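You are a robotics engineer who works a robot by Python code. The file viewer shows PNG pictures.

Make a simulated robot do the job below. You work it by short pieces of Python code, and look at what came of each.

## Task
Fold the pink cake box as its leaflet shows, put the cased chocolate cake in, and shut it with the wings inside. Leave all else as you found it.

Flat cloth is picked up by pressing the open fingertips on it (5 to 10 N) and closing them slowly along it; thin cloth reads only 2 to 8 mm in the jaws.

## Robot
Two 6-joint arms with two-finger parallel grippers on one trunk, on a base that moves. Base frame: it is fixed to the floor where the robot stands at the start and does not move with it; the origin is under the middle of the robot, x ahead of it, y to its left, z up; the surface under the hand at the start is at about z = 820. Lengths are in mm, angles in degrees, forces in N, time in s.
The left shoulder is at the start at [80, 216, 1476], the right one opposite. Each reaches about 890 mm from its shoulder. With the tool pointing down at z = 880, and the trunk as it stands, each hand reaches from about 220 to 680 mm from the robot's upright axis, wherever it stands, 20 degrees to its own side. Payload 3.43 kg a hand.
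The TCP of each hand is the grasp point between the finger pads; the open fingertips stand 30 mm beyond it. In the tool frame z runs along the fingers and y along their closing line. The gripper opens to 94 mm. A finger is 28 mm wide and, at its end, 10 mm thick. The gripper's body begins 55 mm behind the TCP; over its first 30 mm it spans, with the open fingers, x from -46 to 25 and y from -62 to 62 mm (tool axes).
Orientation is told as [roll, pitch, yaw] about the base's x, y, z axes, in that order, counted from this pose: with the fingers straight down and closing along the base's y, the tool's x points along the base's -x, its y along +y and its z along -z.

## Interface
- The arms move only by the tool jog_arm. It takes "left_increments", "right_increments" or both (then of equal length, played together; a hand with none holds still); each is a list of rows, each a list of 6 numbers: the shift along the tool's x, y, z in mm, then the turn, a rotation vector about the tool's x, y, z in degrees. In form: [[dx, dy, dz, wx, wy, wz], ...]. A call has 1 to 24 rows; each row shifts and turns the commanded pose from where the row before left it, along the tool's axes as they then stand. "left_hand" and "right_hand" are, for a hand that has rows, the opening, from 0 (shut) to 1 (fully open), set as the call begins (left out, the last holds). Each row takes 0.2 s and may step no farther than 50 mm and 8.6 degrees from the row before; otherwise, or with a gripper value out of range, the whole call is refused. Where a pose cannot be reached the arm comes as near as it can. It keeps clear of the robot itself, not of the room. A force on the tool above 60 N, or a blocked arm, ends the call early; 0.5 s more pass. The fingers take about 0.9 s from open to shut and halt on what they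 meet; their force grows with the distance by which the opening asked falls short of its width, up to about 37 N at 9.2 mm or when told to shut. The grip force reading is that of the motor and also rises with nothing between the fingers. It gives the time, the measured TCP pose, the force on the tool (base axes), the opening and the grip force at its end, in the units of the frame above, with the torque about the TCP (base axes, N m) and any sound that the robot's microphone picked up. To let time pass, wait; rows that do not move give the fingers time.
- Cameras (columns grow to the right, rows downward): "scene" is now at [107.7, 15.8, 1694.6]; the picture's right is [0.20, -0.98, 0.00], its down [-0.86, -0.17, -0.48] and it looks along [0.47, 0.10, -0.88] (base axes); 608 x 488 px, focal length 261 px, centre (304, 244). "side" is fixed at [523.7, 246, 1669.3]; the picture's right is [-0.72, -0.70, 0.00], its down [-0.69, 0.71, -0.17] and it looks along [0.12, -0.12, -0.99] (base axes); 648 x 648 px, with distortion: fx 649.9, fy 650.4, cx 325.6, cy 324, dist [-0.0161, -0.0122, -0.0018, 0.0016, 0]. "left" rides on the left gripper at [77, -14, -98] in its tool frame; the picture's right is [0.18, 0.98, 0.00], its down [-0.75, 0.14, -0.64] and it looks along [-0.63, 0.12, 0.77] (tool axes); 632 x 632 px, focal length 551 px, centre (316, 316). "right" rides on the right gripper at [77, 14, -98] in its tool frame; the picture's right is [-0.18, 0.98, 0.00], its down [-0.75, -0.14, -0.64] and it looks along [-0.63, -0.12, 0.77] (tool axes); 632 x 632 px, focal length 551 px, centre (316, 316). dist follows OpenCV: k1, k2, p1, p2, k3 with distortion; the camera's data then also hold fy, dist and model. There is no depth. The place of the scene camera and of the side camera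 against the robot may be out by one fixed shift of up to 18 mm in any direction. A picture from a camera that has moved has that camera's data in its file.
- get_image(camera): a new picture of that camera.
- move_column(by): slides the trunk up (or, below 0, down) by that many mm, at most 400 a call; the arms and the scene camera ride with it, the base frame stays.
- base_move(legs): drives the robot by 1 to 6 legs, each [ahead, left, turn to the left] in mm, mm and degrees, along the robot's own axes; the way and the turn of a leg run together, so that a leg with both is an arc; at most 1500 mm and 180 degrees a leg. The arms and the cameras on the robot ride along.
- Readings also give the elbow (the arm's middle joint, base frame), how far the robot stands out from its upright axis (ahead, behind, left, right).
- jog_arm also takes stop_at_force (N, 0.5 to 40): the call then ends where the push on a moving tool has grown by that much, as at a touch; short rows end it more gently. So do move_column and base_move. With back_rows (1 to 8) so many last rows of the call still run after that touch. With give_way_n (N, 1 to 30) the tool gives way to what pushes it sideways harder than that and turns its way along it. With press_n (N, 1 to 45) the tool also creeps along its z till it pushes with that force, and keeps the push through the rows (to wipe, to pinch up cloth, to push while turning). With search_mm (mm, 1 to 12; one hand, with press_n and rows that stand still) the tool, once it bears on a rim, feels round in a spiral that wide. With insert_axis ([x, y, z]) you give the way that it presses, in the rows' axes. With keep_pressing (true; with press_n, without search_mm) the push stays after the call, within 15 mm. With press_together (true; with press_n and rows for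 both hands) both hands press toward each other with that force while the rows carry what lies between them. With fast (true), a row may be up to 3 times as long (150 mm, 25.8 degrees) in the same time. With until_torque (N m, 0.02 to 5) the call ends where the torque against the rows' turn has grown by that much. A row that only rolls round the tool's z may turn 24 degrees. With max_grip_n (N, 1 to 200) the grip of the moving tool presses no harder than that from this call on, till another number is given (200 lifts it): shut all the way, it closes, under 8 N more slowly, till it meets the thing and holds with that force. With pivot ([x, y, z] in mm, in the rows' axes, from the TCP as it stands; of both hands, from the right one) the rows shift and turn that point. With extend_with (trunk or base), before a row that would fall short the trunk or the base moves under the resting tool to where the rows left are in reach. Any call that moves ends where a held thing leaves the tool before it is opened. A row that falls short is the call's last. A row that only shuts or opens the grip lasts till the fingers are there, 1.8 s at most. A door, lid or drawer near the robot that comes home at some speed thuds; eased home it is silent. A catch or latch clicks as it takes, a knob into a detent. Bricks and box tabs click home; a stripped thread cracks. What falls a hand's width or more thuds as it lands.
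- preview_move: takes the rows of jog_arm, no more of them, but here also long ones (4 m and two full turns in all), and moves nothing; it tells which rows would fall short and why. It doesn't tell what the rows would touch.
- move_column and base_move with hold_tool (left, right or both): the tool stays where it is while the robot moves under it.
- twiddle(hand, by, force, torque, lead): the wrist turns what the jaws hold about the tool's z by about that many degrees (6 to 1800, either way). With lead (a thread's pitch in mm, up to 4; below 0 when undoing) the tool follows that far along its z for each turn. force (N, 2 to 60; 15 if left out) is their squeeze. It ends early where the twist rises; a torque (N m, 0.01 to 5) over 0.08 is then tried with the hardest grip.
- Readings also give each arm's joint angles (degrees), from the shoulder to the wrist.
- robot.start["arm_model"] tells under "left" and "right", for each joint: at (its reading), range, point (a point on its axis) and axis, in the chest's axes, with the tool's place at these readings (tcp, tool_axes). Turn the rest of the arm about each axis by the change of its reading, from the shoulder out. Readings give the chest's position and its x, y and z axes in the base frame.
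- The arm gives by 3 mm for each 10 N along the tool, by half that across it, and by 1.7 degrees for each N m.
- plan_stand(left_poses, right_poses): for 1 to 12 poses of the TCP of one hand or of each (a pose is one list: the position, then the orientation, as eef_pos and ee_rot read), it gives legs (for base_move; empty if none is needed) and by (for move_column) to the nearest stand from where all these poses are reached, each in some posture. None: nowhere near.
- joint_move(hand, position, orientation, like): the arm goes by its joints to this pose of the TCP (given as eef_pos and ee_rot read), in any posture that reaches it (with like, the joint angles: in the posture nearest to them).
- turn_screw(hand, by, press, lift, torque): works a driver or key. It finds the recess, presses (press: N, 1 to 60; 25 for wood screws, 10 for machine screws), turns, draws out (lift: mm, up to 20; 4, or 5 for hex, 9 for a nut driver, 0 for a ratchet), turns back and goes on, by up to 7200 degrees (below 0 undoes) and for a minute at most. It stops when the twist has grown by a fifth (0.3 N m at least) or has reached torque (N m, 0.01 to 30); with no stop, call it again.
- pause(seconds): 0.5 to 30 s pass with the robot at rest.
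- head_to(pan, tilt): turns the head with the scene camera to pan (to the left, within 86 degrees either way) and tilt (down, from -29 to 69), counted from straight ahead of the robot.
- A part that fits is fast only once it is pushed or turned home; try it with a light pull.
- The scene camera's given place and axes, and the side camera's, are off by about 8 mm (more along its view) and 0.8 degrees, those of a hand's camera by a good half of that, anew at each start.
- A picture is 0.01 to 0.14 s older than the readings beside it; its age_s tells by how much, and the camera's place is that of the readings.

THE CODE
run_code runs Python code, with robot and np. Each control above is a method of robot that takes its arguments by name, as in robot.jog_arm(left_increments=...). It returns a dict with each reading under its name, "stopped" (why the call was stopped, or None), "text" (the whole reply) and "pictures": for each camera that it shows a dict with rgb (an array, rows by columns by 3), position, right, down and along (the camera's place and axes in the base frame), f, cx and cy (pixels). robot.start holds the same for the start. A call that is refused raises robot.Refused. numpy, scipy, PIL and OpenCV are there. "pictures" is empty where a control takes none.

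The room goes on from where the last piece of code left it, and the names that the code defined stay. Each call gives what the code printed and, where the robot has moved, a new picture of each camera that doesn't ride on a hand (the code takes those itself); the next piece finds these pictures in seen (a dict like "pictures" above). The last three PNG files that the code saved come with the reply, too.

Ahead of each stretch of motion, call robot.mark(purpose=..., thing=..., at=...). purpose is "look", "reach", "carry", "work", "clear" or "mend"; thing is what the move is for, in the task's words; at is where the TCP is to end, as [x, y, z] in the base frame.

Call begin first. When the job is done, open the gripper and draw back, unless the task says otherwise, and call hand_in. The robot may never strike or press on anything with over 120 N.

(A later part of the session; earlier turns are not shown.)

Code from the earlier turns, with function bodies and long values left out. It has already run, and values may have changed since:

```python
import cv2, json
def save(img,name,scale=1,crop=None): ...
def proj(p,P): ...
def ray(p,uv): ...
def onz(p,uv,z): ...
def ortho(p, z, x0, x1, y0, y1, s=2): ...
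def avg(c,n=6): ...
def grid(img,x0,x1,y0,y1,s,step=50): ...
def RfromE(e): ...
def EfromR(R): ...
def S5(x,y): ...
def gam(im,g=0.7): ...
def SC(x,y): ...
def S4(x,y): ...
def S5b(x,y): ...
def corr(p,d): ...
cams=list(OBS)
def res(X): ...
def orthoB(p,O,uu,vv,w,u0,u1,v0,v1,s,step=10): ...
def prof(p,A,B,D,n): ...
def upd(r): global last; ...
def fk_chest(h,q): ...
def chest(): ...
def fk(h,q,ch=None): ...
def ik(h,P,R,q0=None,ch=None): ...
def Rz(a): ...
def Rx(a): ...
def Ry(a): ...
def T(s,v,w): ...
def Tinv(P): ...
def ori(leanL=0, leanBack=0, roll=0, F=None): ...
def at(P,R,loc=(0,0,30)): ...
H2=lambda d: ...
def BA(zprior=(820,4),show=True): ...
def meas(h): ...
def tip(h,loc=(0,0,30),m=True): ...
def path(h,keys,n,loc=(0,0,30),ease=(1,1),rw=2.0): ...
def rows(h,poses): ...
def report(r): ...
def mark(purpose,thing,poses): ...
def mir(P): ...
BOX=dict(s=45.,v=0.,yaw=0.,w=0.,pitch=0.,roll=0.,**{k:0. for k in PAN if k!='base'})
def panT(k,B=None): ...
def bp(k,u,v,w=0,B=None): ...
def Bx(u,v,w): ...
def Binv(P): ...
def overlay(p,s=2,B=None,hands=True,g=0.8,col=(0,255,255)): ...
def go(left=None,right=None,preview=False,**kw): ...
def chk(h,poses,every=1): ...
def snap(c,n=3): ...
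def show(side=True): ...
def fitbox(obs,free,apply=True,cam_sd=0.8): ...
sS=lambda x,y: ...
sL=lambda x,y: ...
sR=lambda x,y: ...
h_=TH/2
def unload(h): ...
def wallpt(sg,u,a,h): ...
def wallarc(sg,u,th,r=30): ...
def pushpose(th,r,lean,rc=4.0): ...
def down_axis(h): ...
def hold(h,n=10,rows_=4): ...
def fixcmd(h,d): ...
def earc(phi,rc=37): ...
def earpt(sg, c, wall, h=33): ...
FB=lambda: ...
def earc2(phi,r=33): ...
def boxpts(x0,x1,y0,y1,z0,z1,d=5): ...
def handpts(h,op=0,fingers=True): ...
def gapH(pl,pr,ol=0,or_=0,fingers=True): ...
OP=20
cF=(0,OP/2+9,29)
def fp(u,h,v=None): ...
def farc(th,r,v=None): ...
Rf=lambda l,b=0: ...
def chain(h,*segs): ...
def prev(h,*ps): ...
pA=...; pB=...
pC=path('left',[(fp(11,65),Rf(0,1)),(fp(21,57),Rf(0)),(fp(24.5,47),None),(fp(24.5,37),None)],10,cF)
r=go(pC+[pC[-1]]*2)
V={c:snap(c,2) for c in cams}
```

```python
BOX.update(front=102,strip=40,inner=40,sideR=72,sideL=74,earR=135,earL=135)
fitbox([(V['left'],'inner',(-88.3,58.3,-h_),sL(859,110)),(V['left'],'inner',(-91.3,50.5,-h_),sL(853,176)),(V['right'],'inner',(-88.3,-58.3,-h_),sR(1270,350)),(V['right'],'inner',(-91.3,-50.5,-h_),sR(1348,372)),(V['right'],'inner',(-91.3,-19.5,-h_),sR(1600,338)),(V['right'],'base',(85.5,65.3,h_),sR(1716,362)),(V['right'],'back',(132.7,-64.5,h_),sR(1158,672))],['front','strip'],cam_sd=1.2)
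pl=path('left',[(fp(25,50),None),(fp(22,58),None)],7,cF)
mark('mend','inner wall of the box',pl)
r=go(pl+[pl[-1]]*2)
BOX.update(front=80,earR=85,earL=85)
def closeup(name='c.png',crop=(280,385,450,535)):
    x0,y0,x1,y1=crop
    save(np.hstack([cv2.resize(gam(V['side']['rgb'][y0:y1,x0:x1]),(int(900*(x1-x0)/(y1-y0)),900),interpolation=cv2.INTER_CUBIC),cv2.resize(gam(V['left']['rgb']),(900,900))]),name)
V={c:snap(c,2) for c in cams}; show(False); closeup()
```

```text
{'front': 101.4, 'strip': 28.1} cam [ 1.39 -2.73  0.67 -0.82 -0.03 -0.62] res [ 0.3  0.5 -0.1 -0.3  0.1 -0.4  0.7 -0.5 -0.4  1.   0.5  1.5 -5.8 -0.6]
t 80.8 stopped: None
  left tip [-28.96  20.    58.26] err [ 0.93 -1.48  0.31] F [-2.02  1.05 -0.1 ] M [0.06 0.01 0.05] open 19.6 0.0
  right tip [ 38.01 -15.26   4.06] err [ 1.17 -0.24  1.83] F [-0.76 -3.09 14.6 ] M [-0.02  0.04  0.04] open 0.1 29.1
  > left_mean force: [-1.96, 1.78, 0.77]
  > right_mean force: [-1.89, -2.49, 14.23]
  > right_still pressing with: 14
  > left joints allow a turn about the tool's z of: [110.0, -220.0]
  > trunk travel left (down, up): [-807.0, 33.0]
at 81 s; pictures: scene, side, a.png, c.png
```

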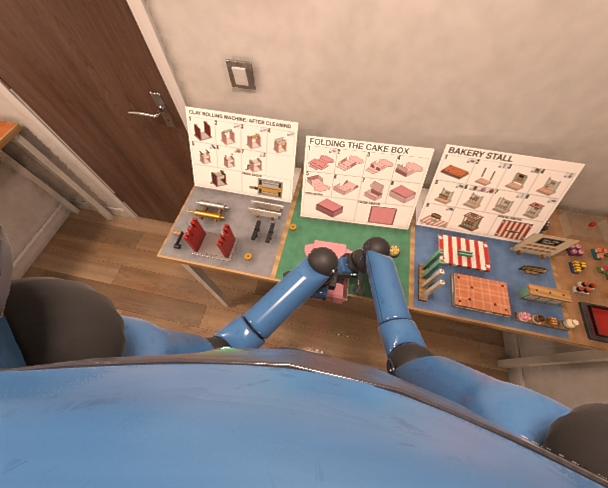

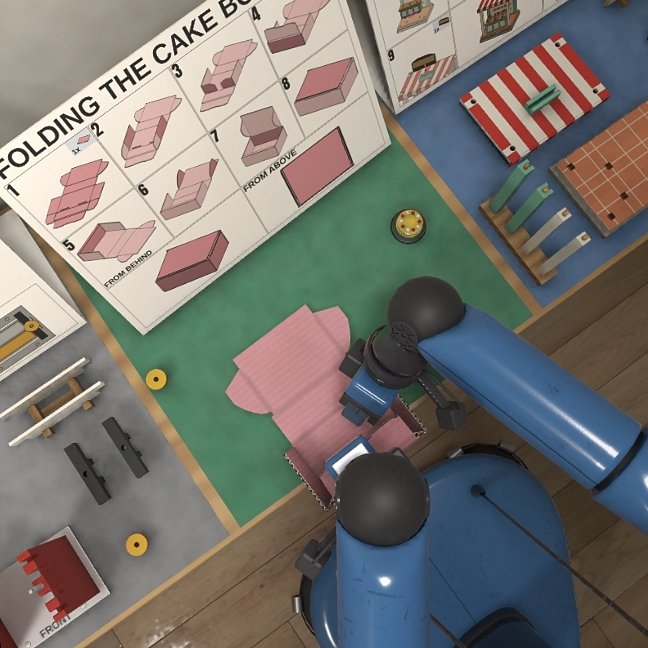

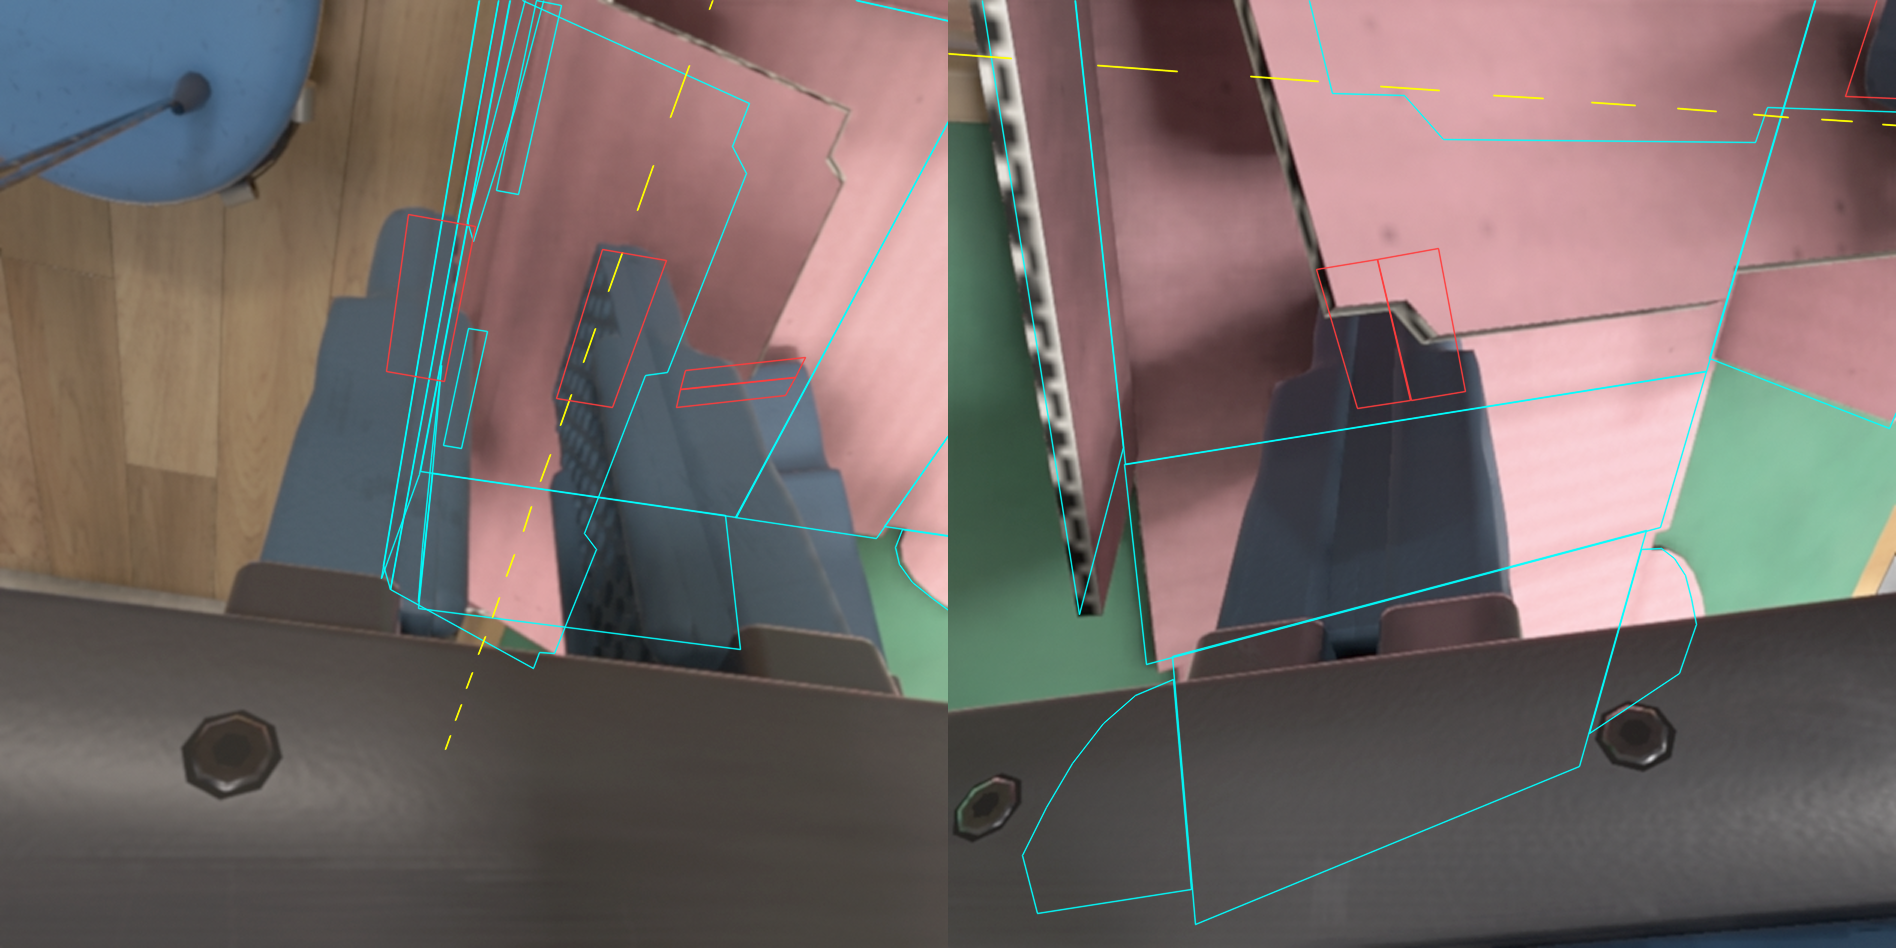

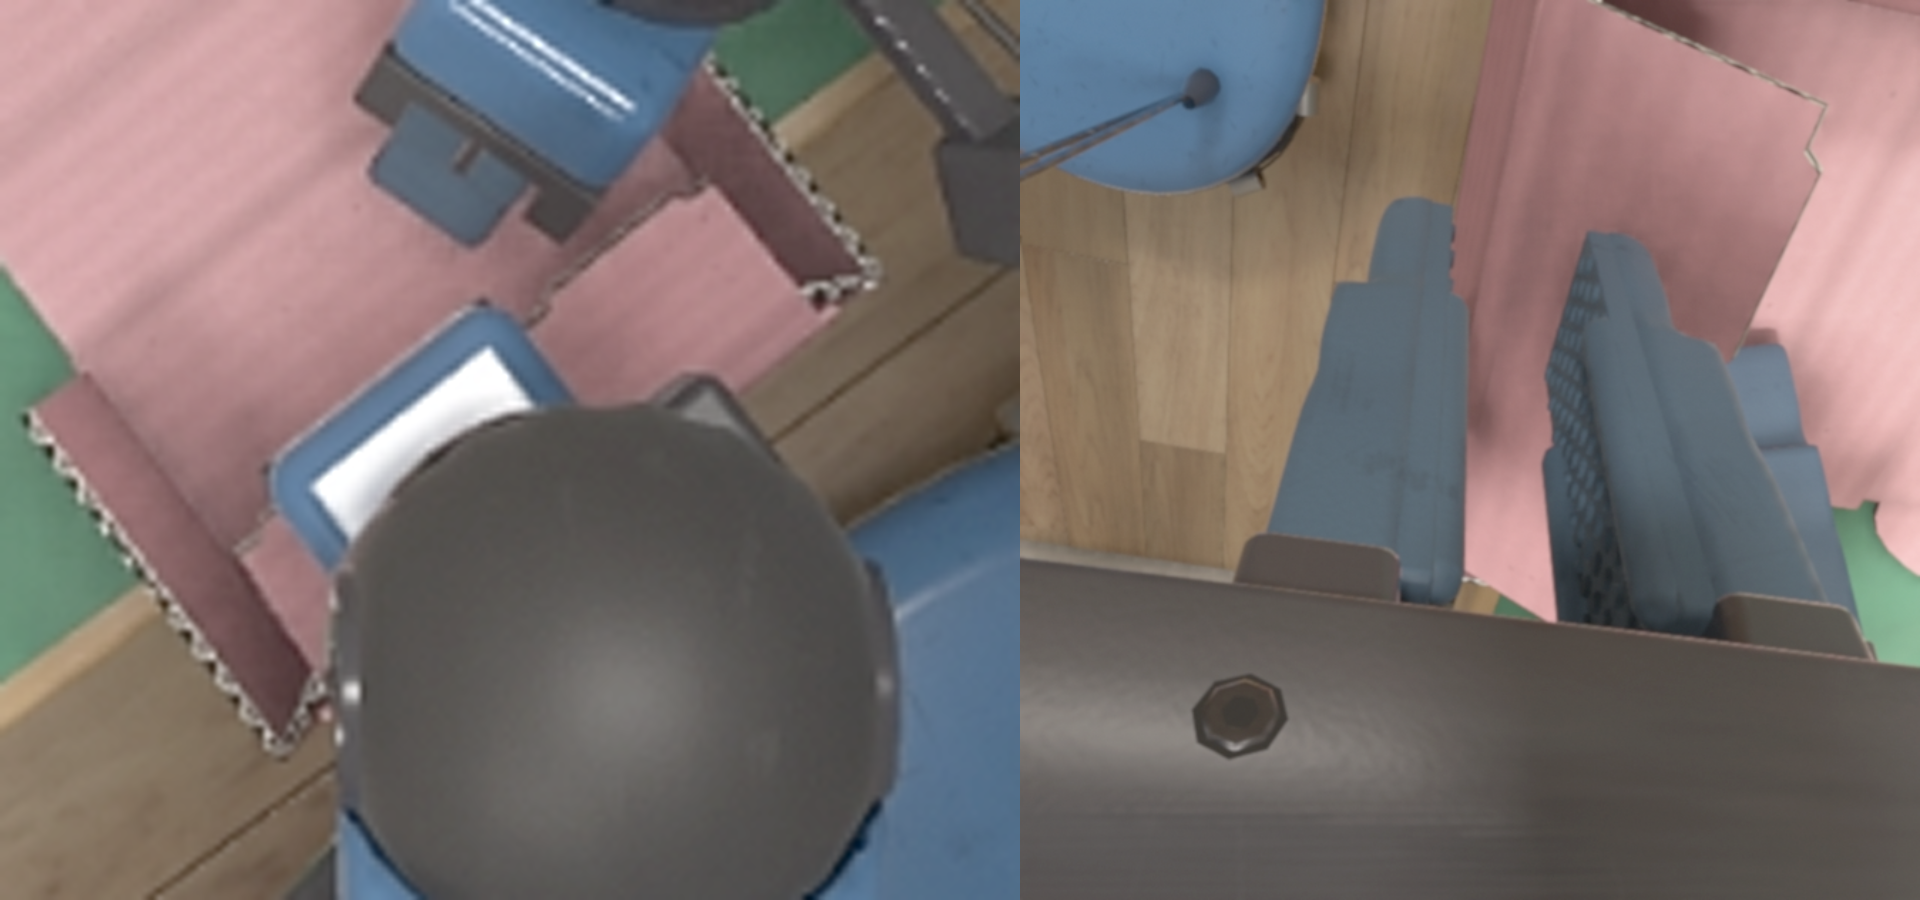

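```python
def fitfront(Lp,Rp):
    ob=[]
    if Lp: ob+=[(V['left'],'inner',(-88.3,58.3,-h_),sL(*Lp[0])),(V['left'],'inner',(-91.3,50.5,-h_),sL(*Lp[1]))]
    if Rp: ob+=[(V['right'],'inner',(-88.3,-58.3,-h_),sR(*Rp[0])),(V['right'],'inner',(-91.3,-50.5,-h_),sR(*Rp[1]))]
    return fitbox(ob,['front','strip'],cam_sd=1.2)
BOX['inner']=25
fitfront([(848,110),(841,182)],[(1335,307),(1433,335)])
fixcmd('left',(0.5,-1.0,0))
pl=path('left',[(fp(15,54),None),(fp(14,49),None),(fp(14.5,44),None)],9,cF)
mark('mend','inner wall of the box',pl)
r=go(pl+[pl[-1]]*3)
BOX.update(front=82,strip=50,inner=50,earR=90,earL=90)
V={c:snap(c,2) for c in cams}; show(False); closeup()
```

```text
{'front': 97.5, 'strip': 25.3} cam [ 0.81 -1.6   0.2  -1.19 -0.37 -0.03] res [-0.3  0.9  0.4 -0.7 -0.2 -0.6  0.2  0.6]
t 83.3 stopped: None
  left tip [-35.17  19.62  47.56] err [ 2.22 -1.64  3.61] F [1.43 1.07 9.6 ] M [ 0.08 -0.24  0.03] open 20.3 1.3
  right tip [ 38.71 -15.99   4.87] err [ 1.86 -0.98  2.64] F [-0.46 -2.52 14.  ] M [-0.01  0.07  0.02] open 0.1 28.6
  > left_mean force: [2.31, 1.51, 9.36]
  > right_mean force: [-1.5, -2.79, 14.62]
  > right_still pressing with: 14
  > left joints allow a turn about the tool's z of: [120.0, -220.0]
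  > trunk travel left (down, up): [-807.0, 33.0]
at 83 s; pictures: scene, side, a.png, c.png
```

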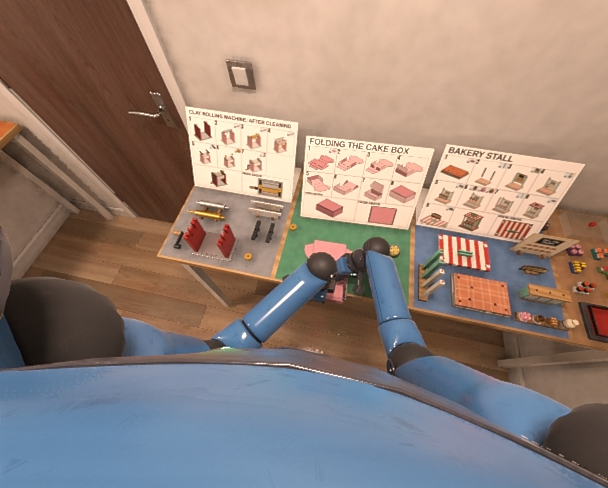

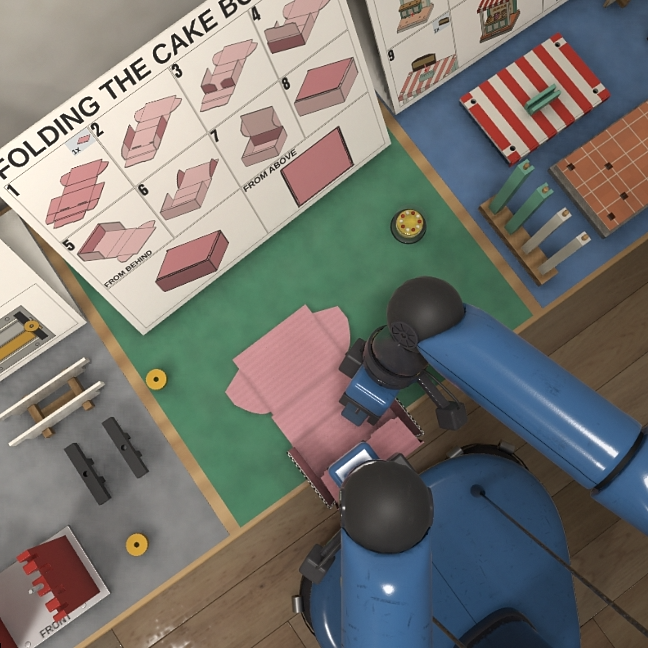

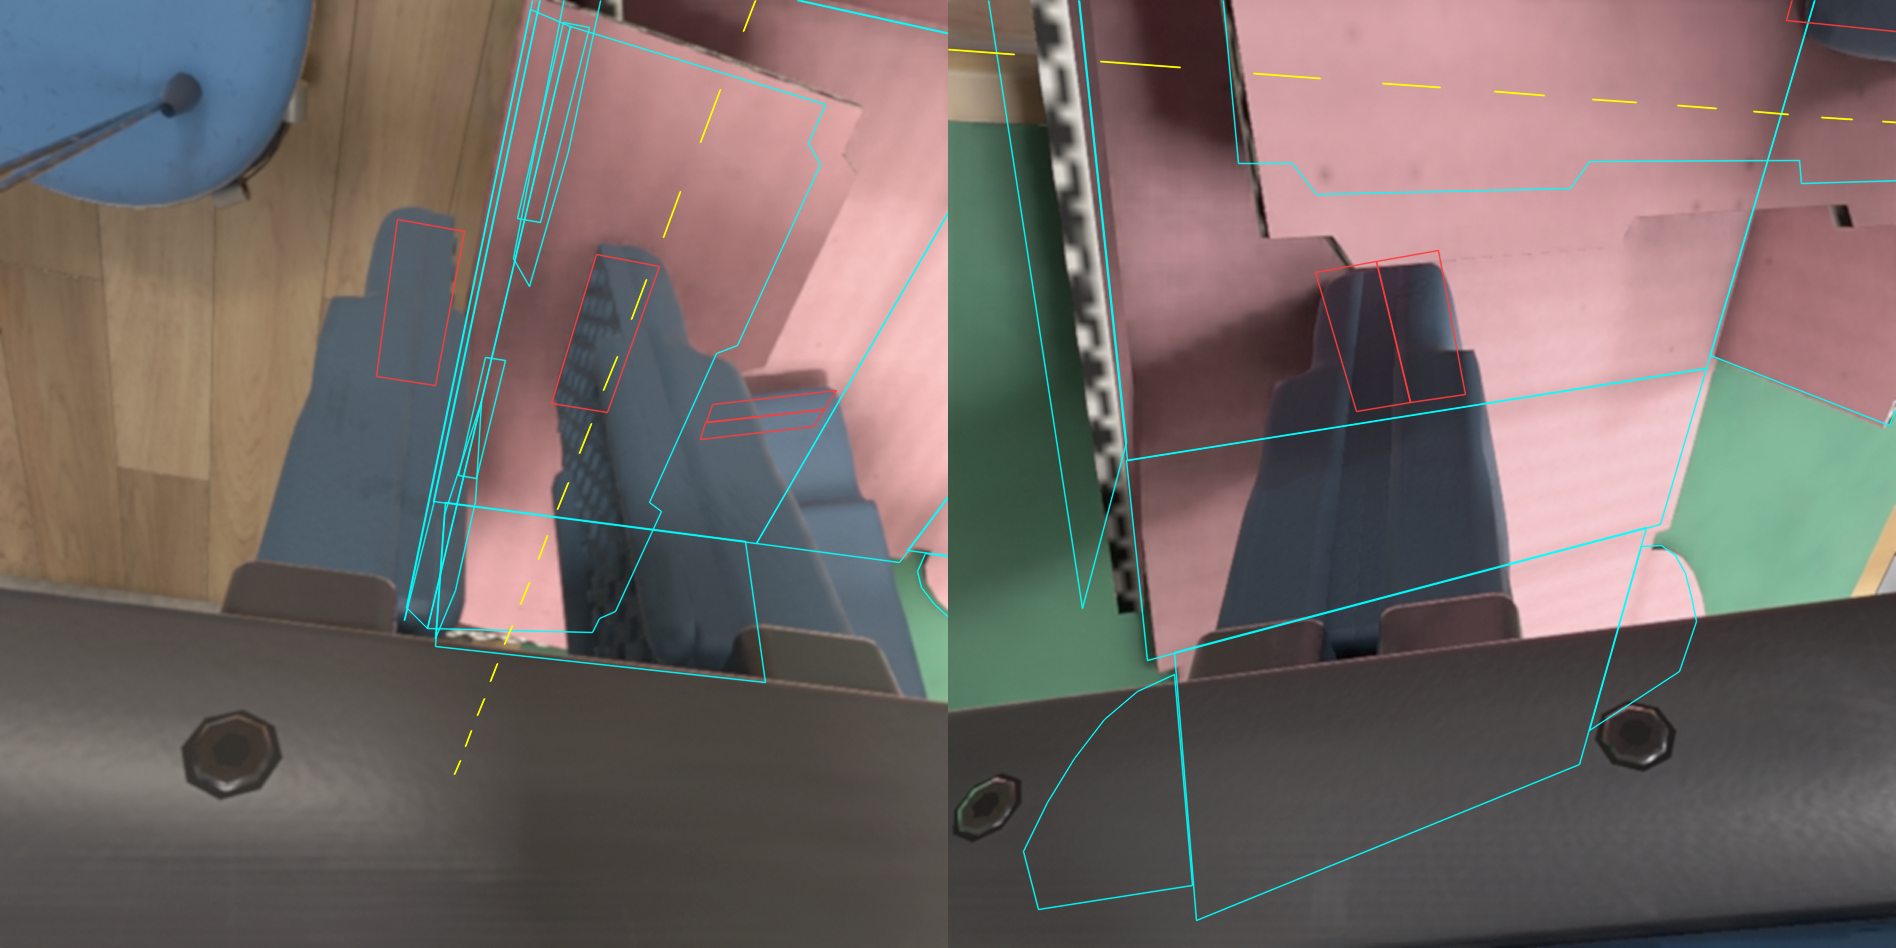

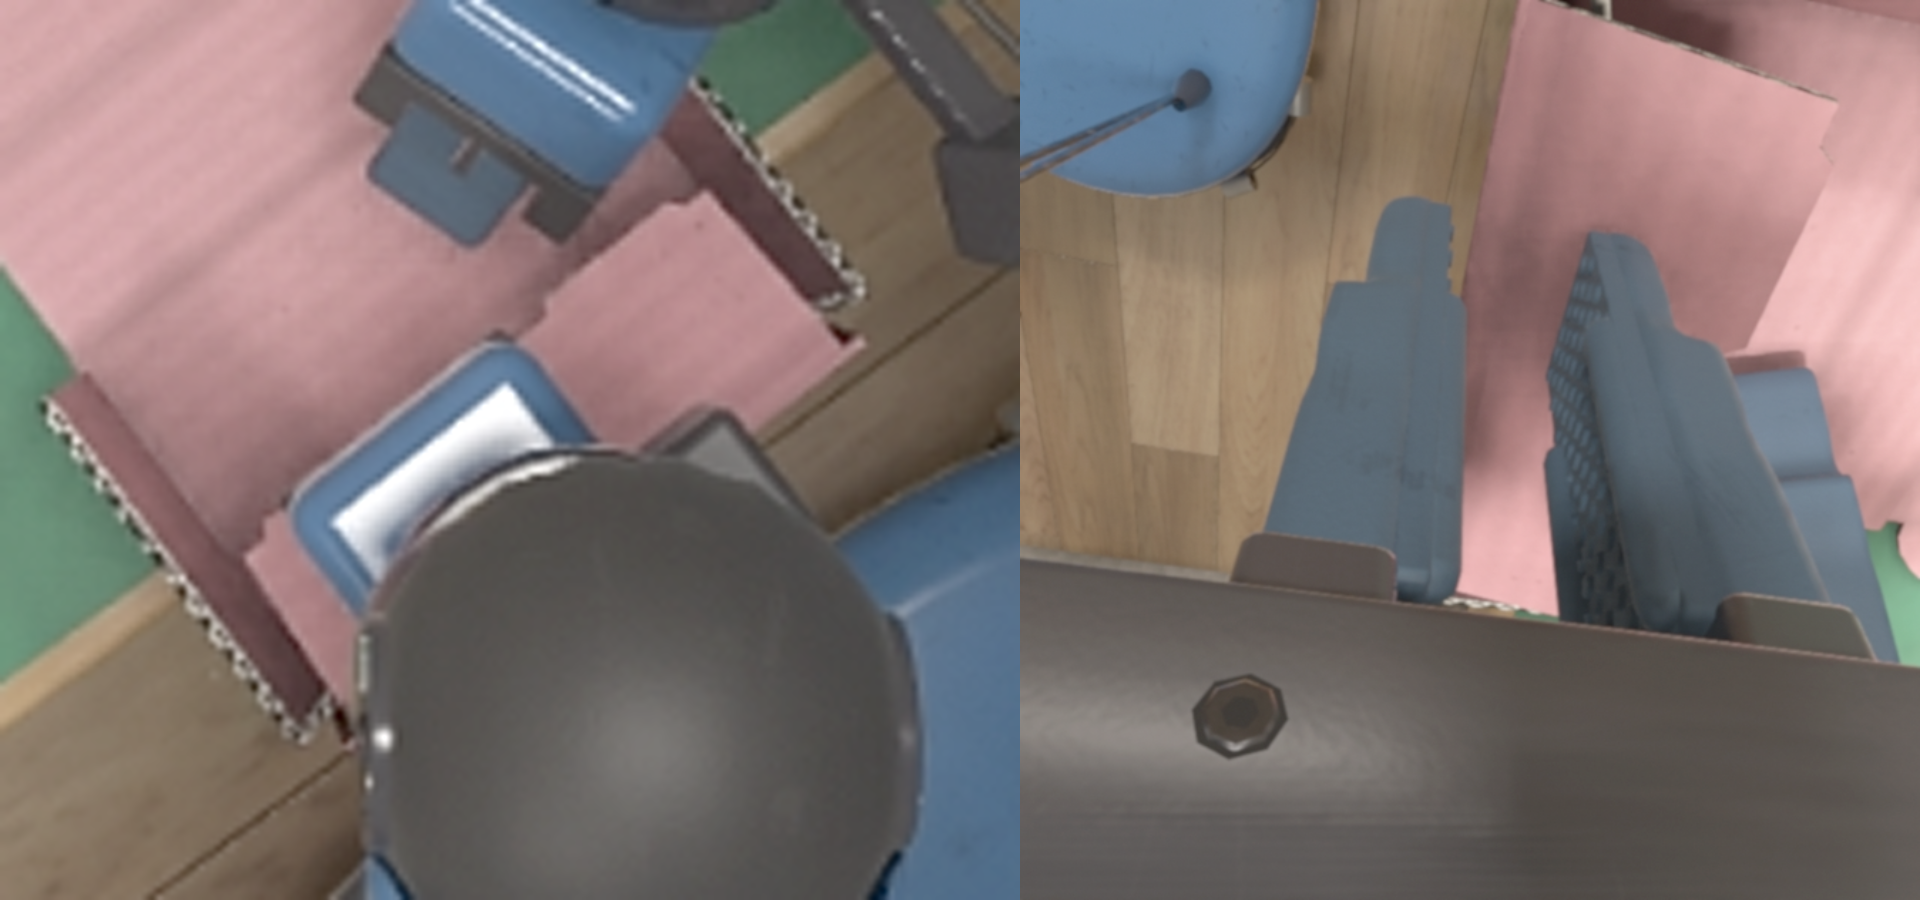

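```python
pl=path('left',[(fp(16,39),None),(fp(18,34),None)],7,cF)
mark('work','inner wall of the box',pl)
r=go(pl+[pl[-1]]*2)
BOX.update(front=88,strip=65,inner=65,earR=97,earL=97,sideL=88,sideR=88)
V={c:snap(c,2) for c in cams}; show(False); closeup()
```

```text
t 85.2 stopped: None
  left tip [-32.3   20.61  40.3 ] err [ 1.59 -0.76  6.35] F [ 1.05  1.51 13.5 ] M [ 0.05 -0.13  0.03] open 20.2 0.3
  right tip [ 38.73 -15.88   5.02] err [ 1.88 -0.86  2.79] F [-0.33 -2.09 13.8 ] M [0.04 0.08 0.01] open 0.1 28.6
  > left_mean force: [0.89, 1.47, 13.3]
  > right_mean force: [-1.07, -2.2, 14.47]
  > right_still pressing with: 14
  > left joints allow a turn about the tool's z of: [110.0, -220.0]
  > trunk travel left (down, up): [-807.0, 33.0]
at 85 s; pictures: scene, side, a.png, c.png
```

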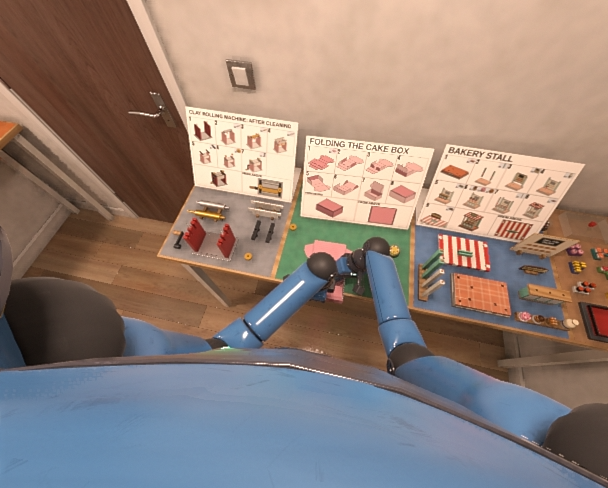

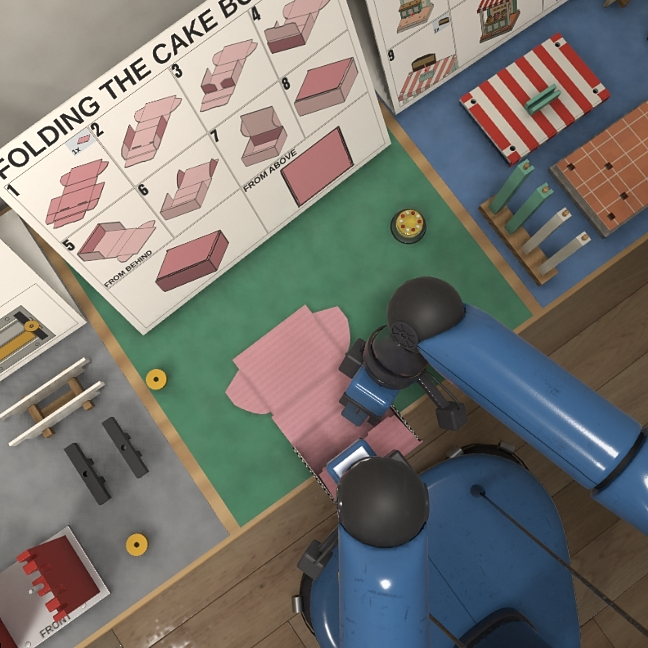

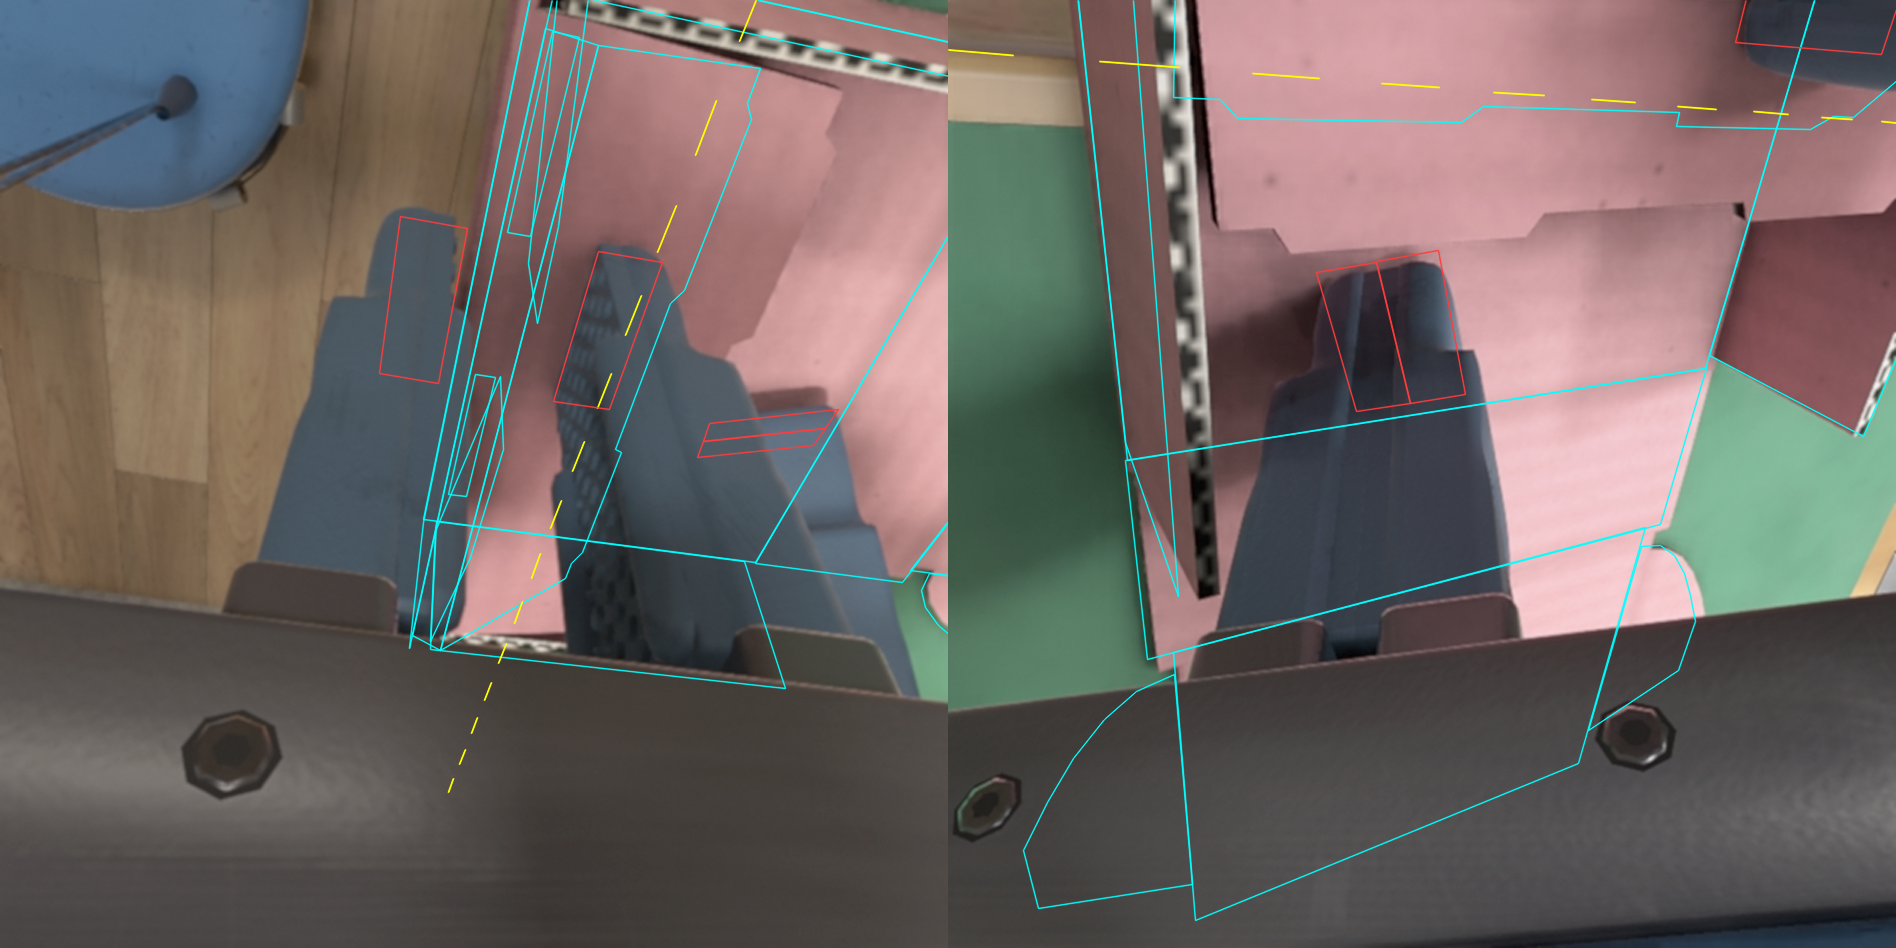

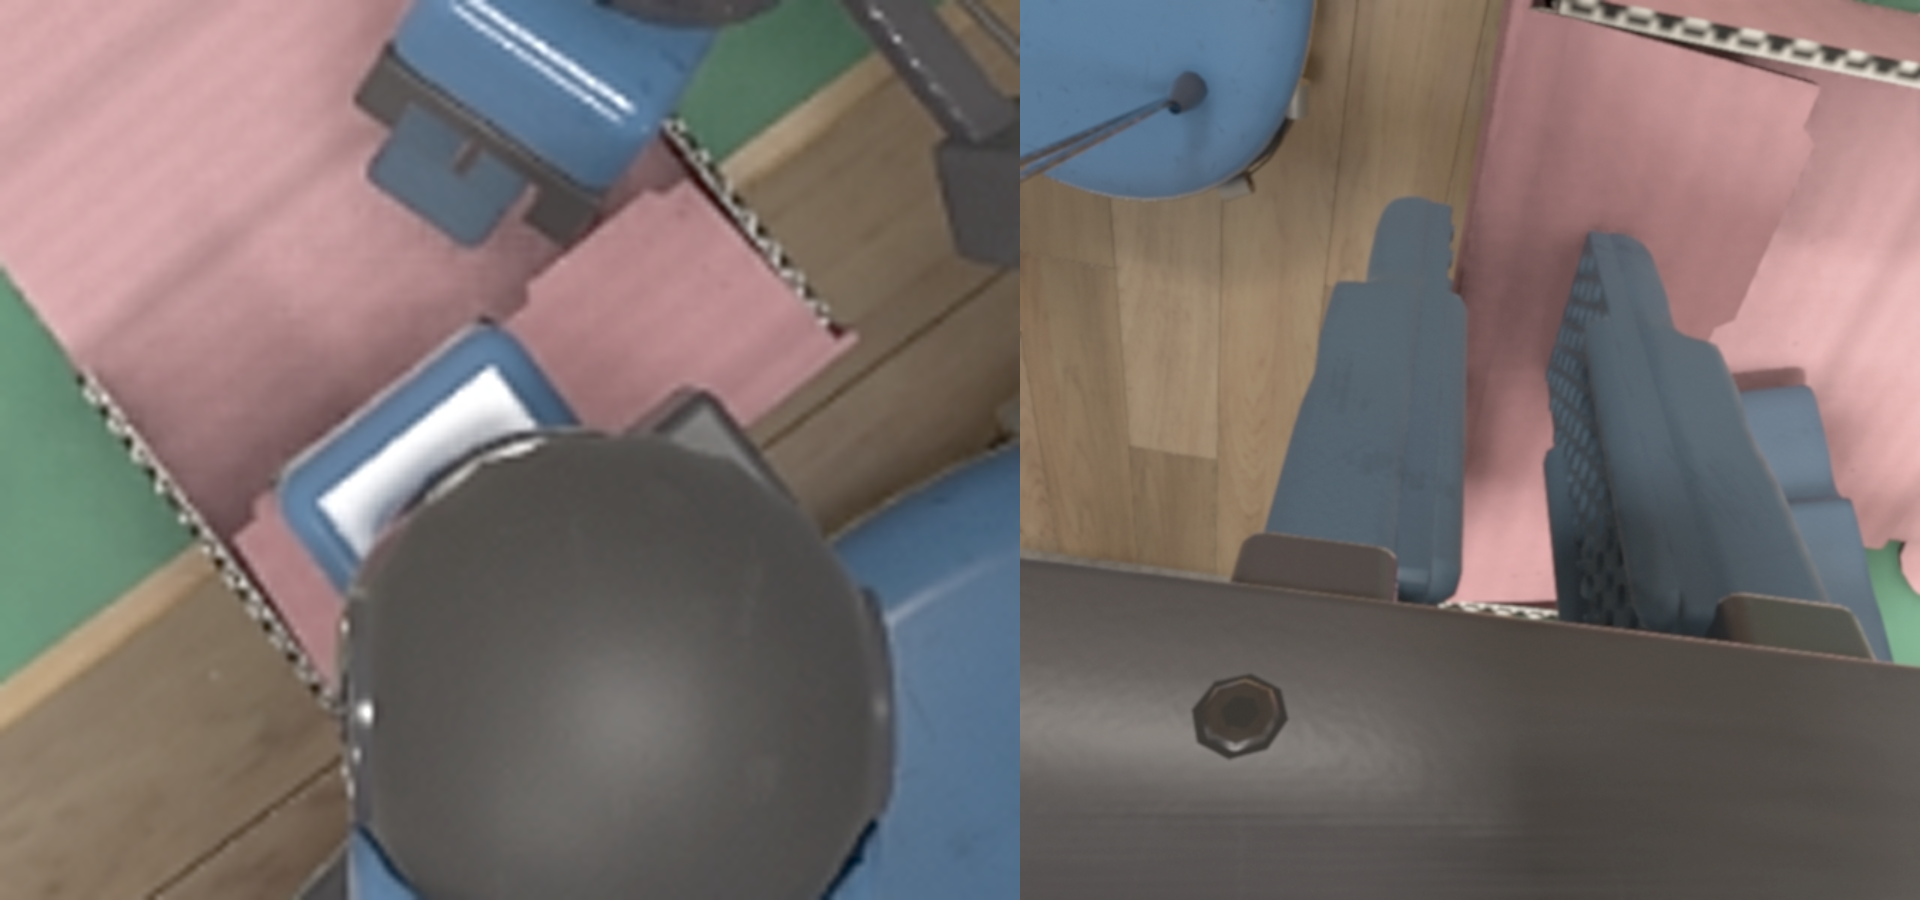

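```python
pl=path('left',[(fp(22,34.5),None),(fp(24.5,33),None),(fp(24.7,28),None),(fp(24.5,23),None)],10,cF)
mark('work','inner wall of the box',pl)
r=go(pl+[pl[-1]]*2,stop_at_force=10)
BOX.update(front=92,strip=85,inner=55,earR=97,earL=97,sideL=91,sideR=92)
V={c:snap(c,2) for c in cams}; show(False); closeup()
```

```text
t 86.9 stopped: stopped in row 6 (left hand): the force on the tool changed by as much as was asked; the commanded pose now lies on the row's line, as far along as the tool got
  left tip [-28.54  20.5   41.8 ] err [0. 0. 0.] F [-0.11  0.59  4.2 ] M [ 0.03 -0.03  0.02] open 20.1 0.1
  right tip [ 38.42 -15.83   4.9 ] err [ 1.57 -0.81  2.67] F [ 0.1 -1.1 13.6] M [0.05 0.02 0.  ] open 0.1 28.6
  > right_still pressing with: 14
  > left joints allow a turn about the tool's z of: [110.0, -220.0]
  > trunk travel left (down, up): [-807.0, 33.0]
  > stopped in row 6 (left hand): the force on the tool changed by as much as was asked; the commanded pose now lies on the row's line, as far along as the tool got
at 87 s; pictures: scene, side, a.png, c.png
```

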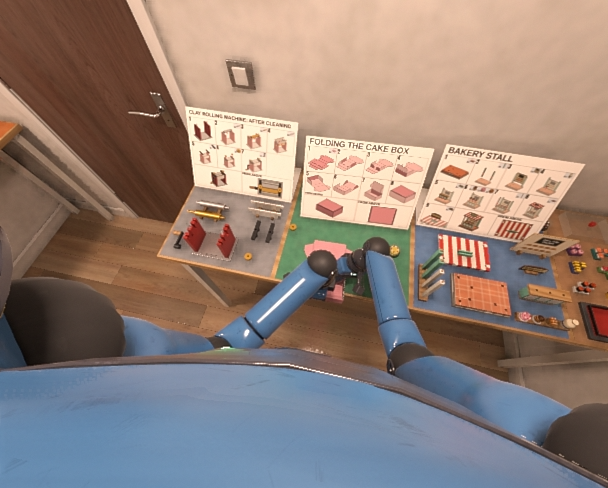

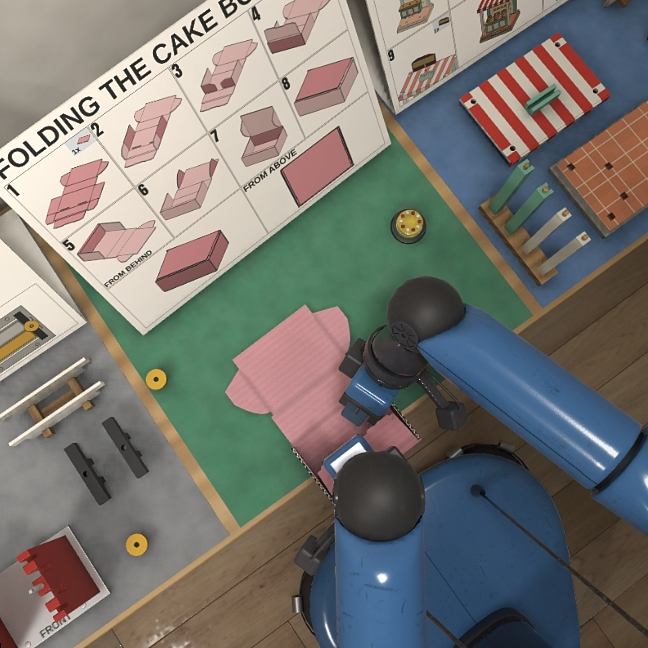

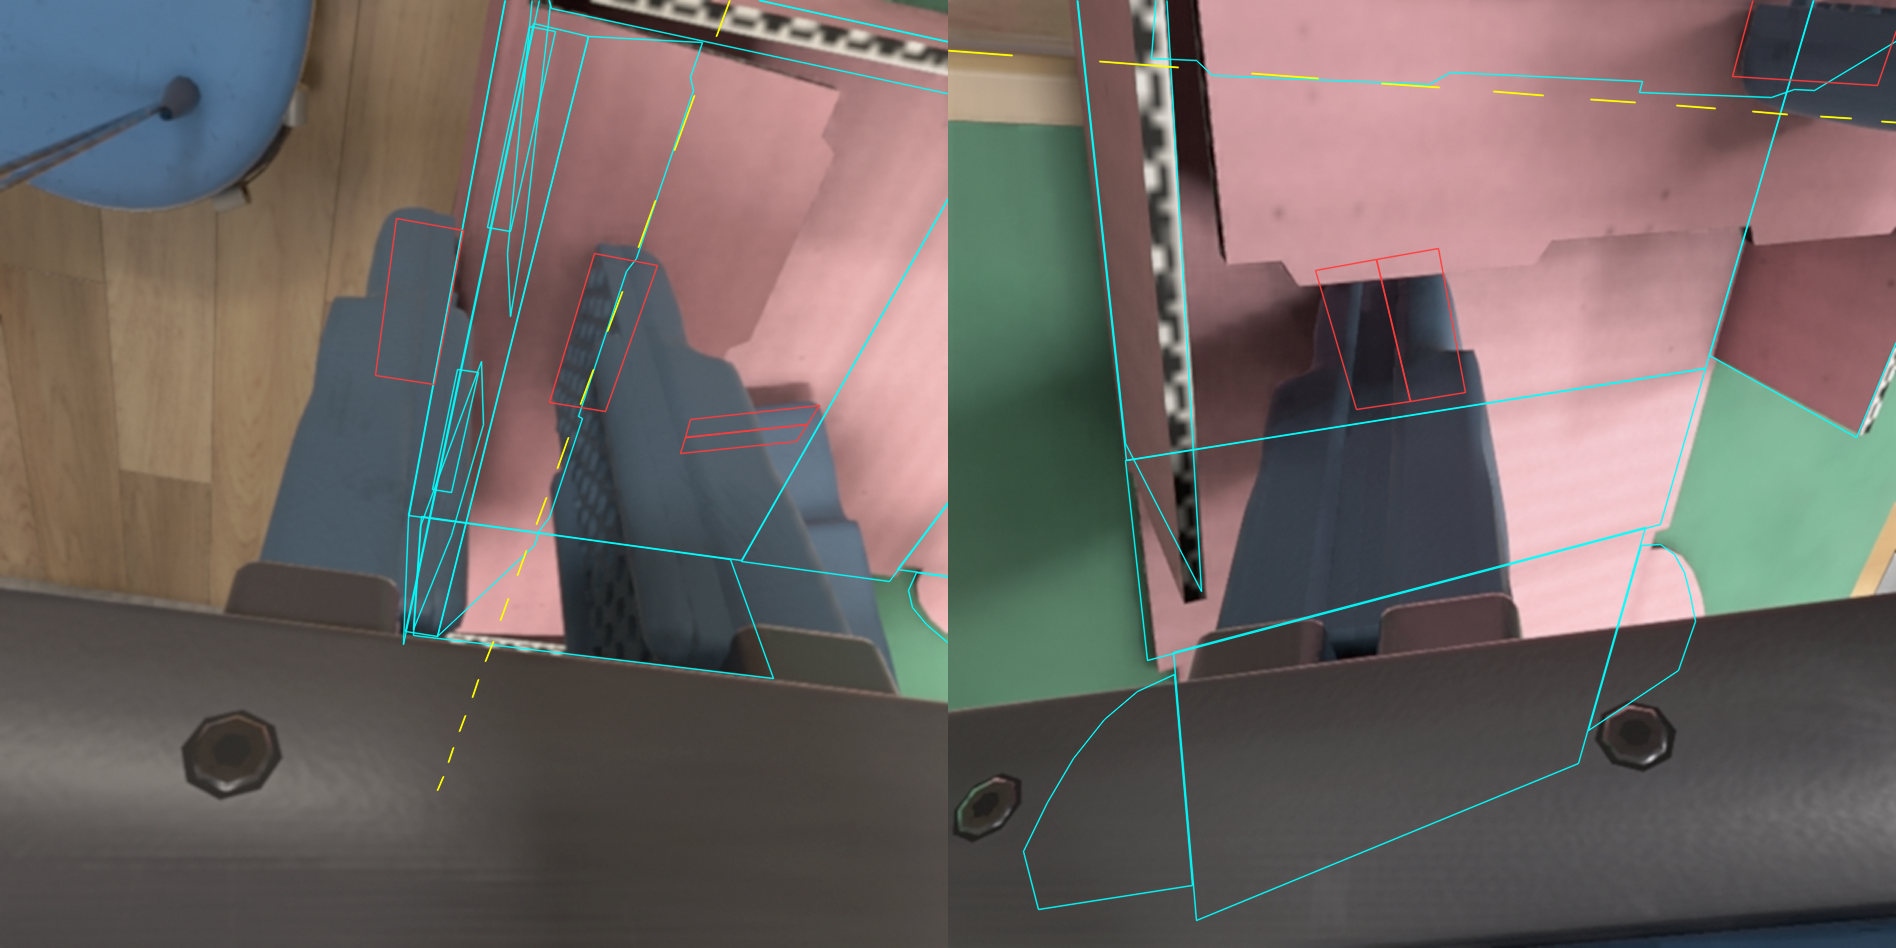

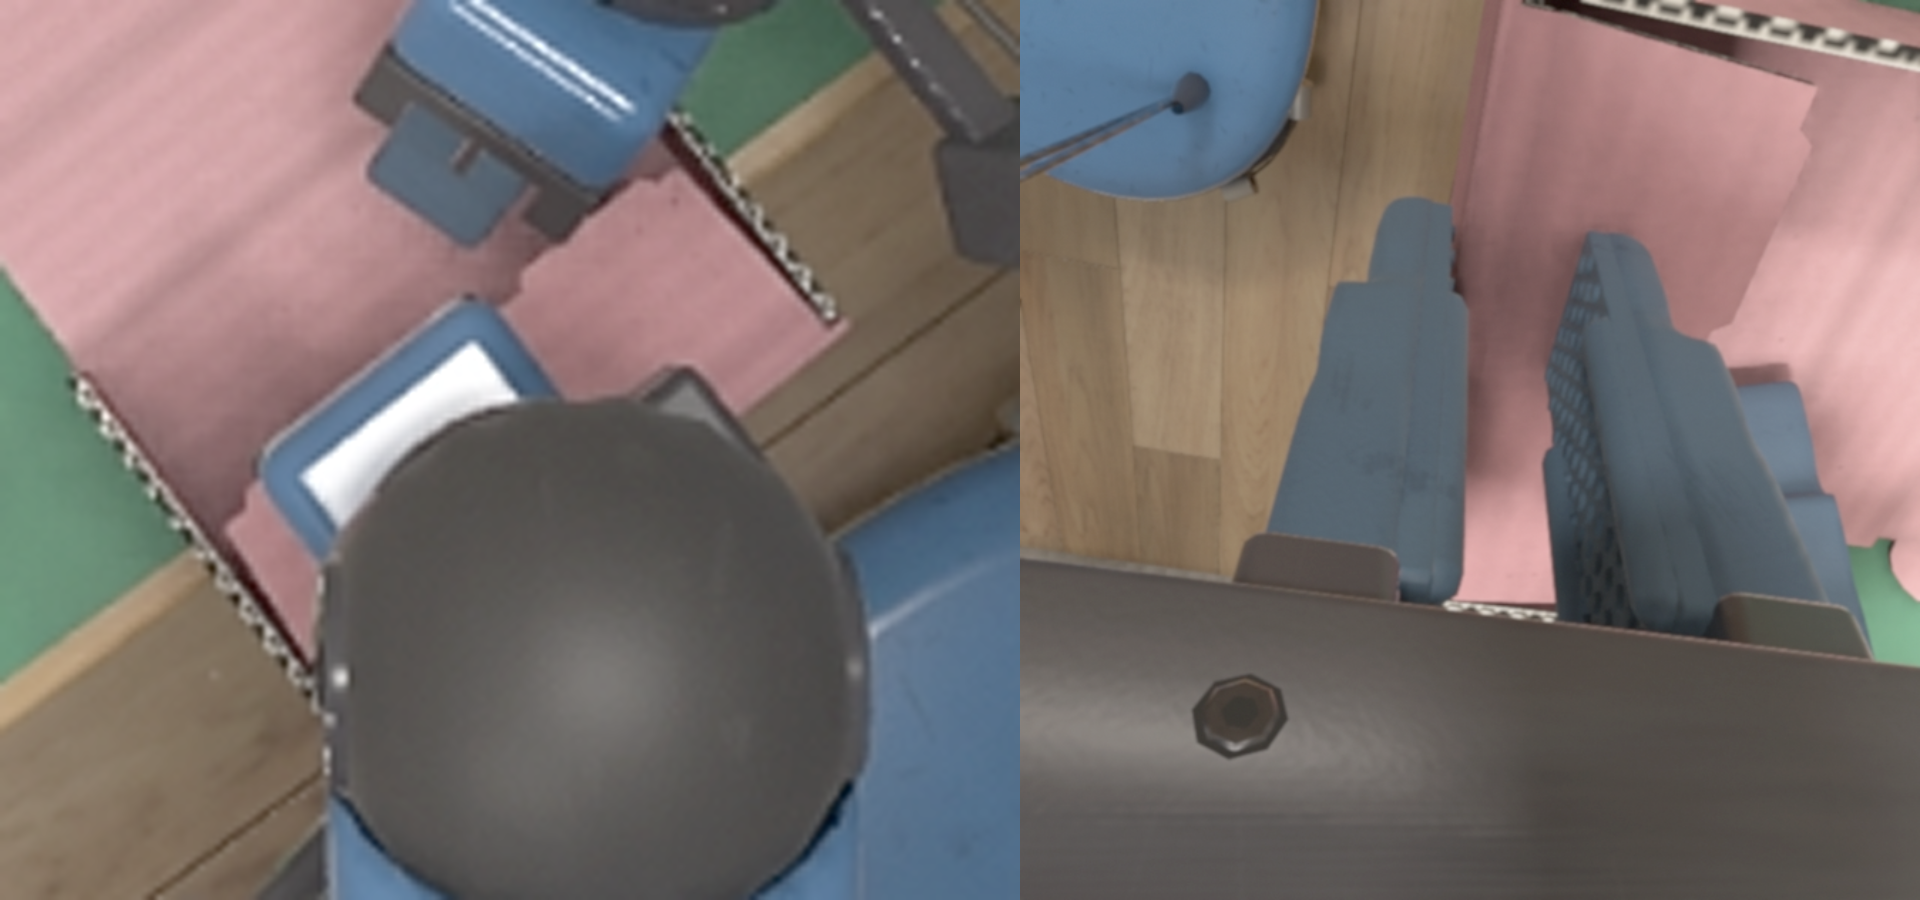

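```python
V={c:snap(c,6) for c in cams}
BOX.update(front=91,strip=70,inner=27,sideL=89,sideR=90)
fitbox([(V['left'],'inner',(-88.3,58.3,-h_),sL(837,91)),(V['left'],'inner',(-91.3,50.5,-h_),sL(832,154)),(V['left'],'inner',(-91.3,19.5,-h_),sL(752,341)),
 (V['right'],'inner',(-88.3,-58.3,-h_),sR(1227,263)),(V['right'],'inner',(-91.3,-50.5,-h_),sR(1299,286)),(V['right'],'inner',(-91.3,-19.5,-h_),sR(1537,264)),(V['right'],'base',(85.5,65.3,h_),sR(1716,362)),(V['right'],'back',(132.7,64.5,h_),sR(1669,527)),
 (V['side'],'front',(-44,-65.5,-h_),(280+850/6,385+327/6)),(V['side'],'inner',(-88.3,-58.3,-h_),(280+683/6,385+166/6)),(V['side'],'inner',(-88.3,58.3,-h_),(280+223/6,385+528/6))],['front','strip','inner'],cam_sd=1.2)
def enh(im,crop,s):
    x0,y0,x1,y1=crop; g=im[y0:y1,x0:x1].astype(float); lo,hi=np.percentile(g,[1,99.5]); g=np.clip((g-lo)/(hi-lo),0,1)*255
    return cv2.resize(g.astype(np.uint8),None,fx=s,fy=s,interpolation=cv2.INTER_CUBIC)
save(enh(V['left']['rgb'],(240,0,580,260),5),'a.png'); save(overlay(V['left'],5)[:1300,1200:2900],'b.png')
print(Binv(tip('left',(0,10,30))),Binv(tip('left',(0,-10,30))))
```

```text
{'front': 92.9, 'strip': 109.5, 'inner': -24.2} cam [ 1.84 -2.79  0.7  -0.69  0.27 -0.87  0.38  0.92 -0.18] res [ 0.8  0.7  0.3 -0.1 -3.8 -0.4 -0.  -0.7  0.5 -0.4 -0.3  2.2  0.5 -0.8 -3.5  2.3 -0.4  0.2 -0.4  0.8  0.1 -0.6]
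[14.32 18.97 41.8 ] [-5.68 18.99 41.8 ]
at 87 s; pictures: a.png, b.png
```

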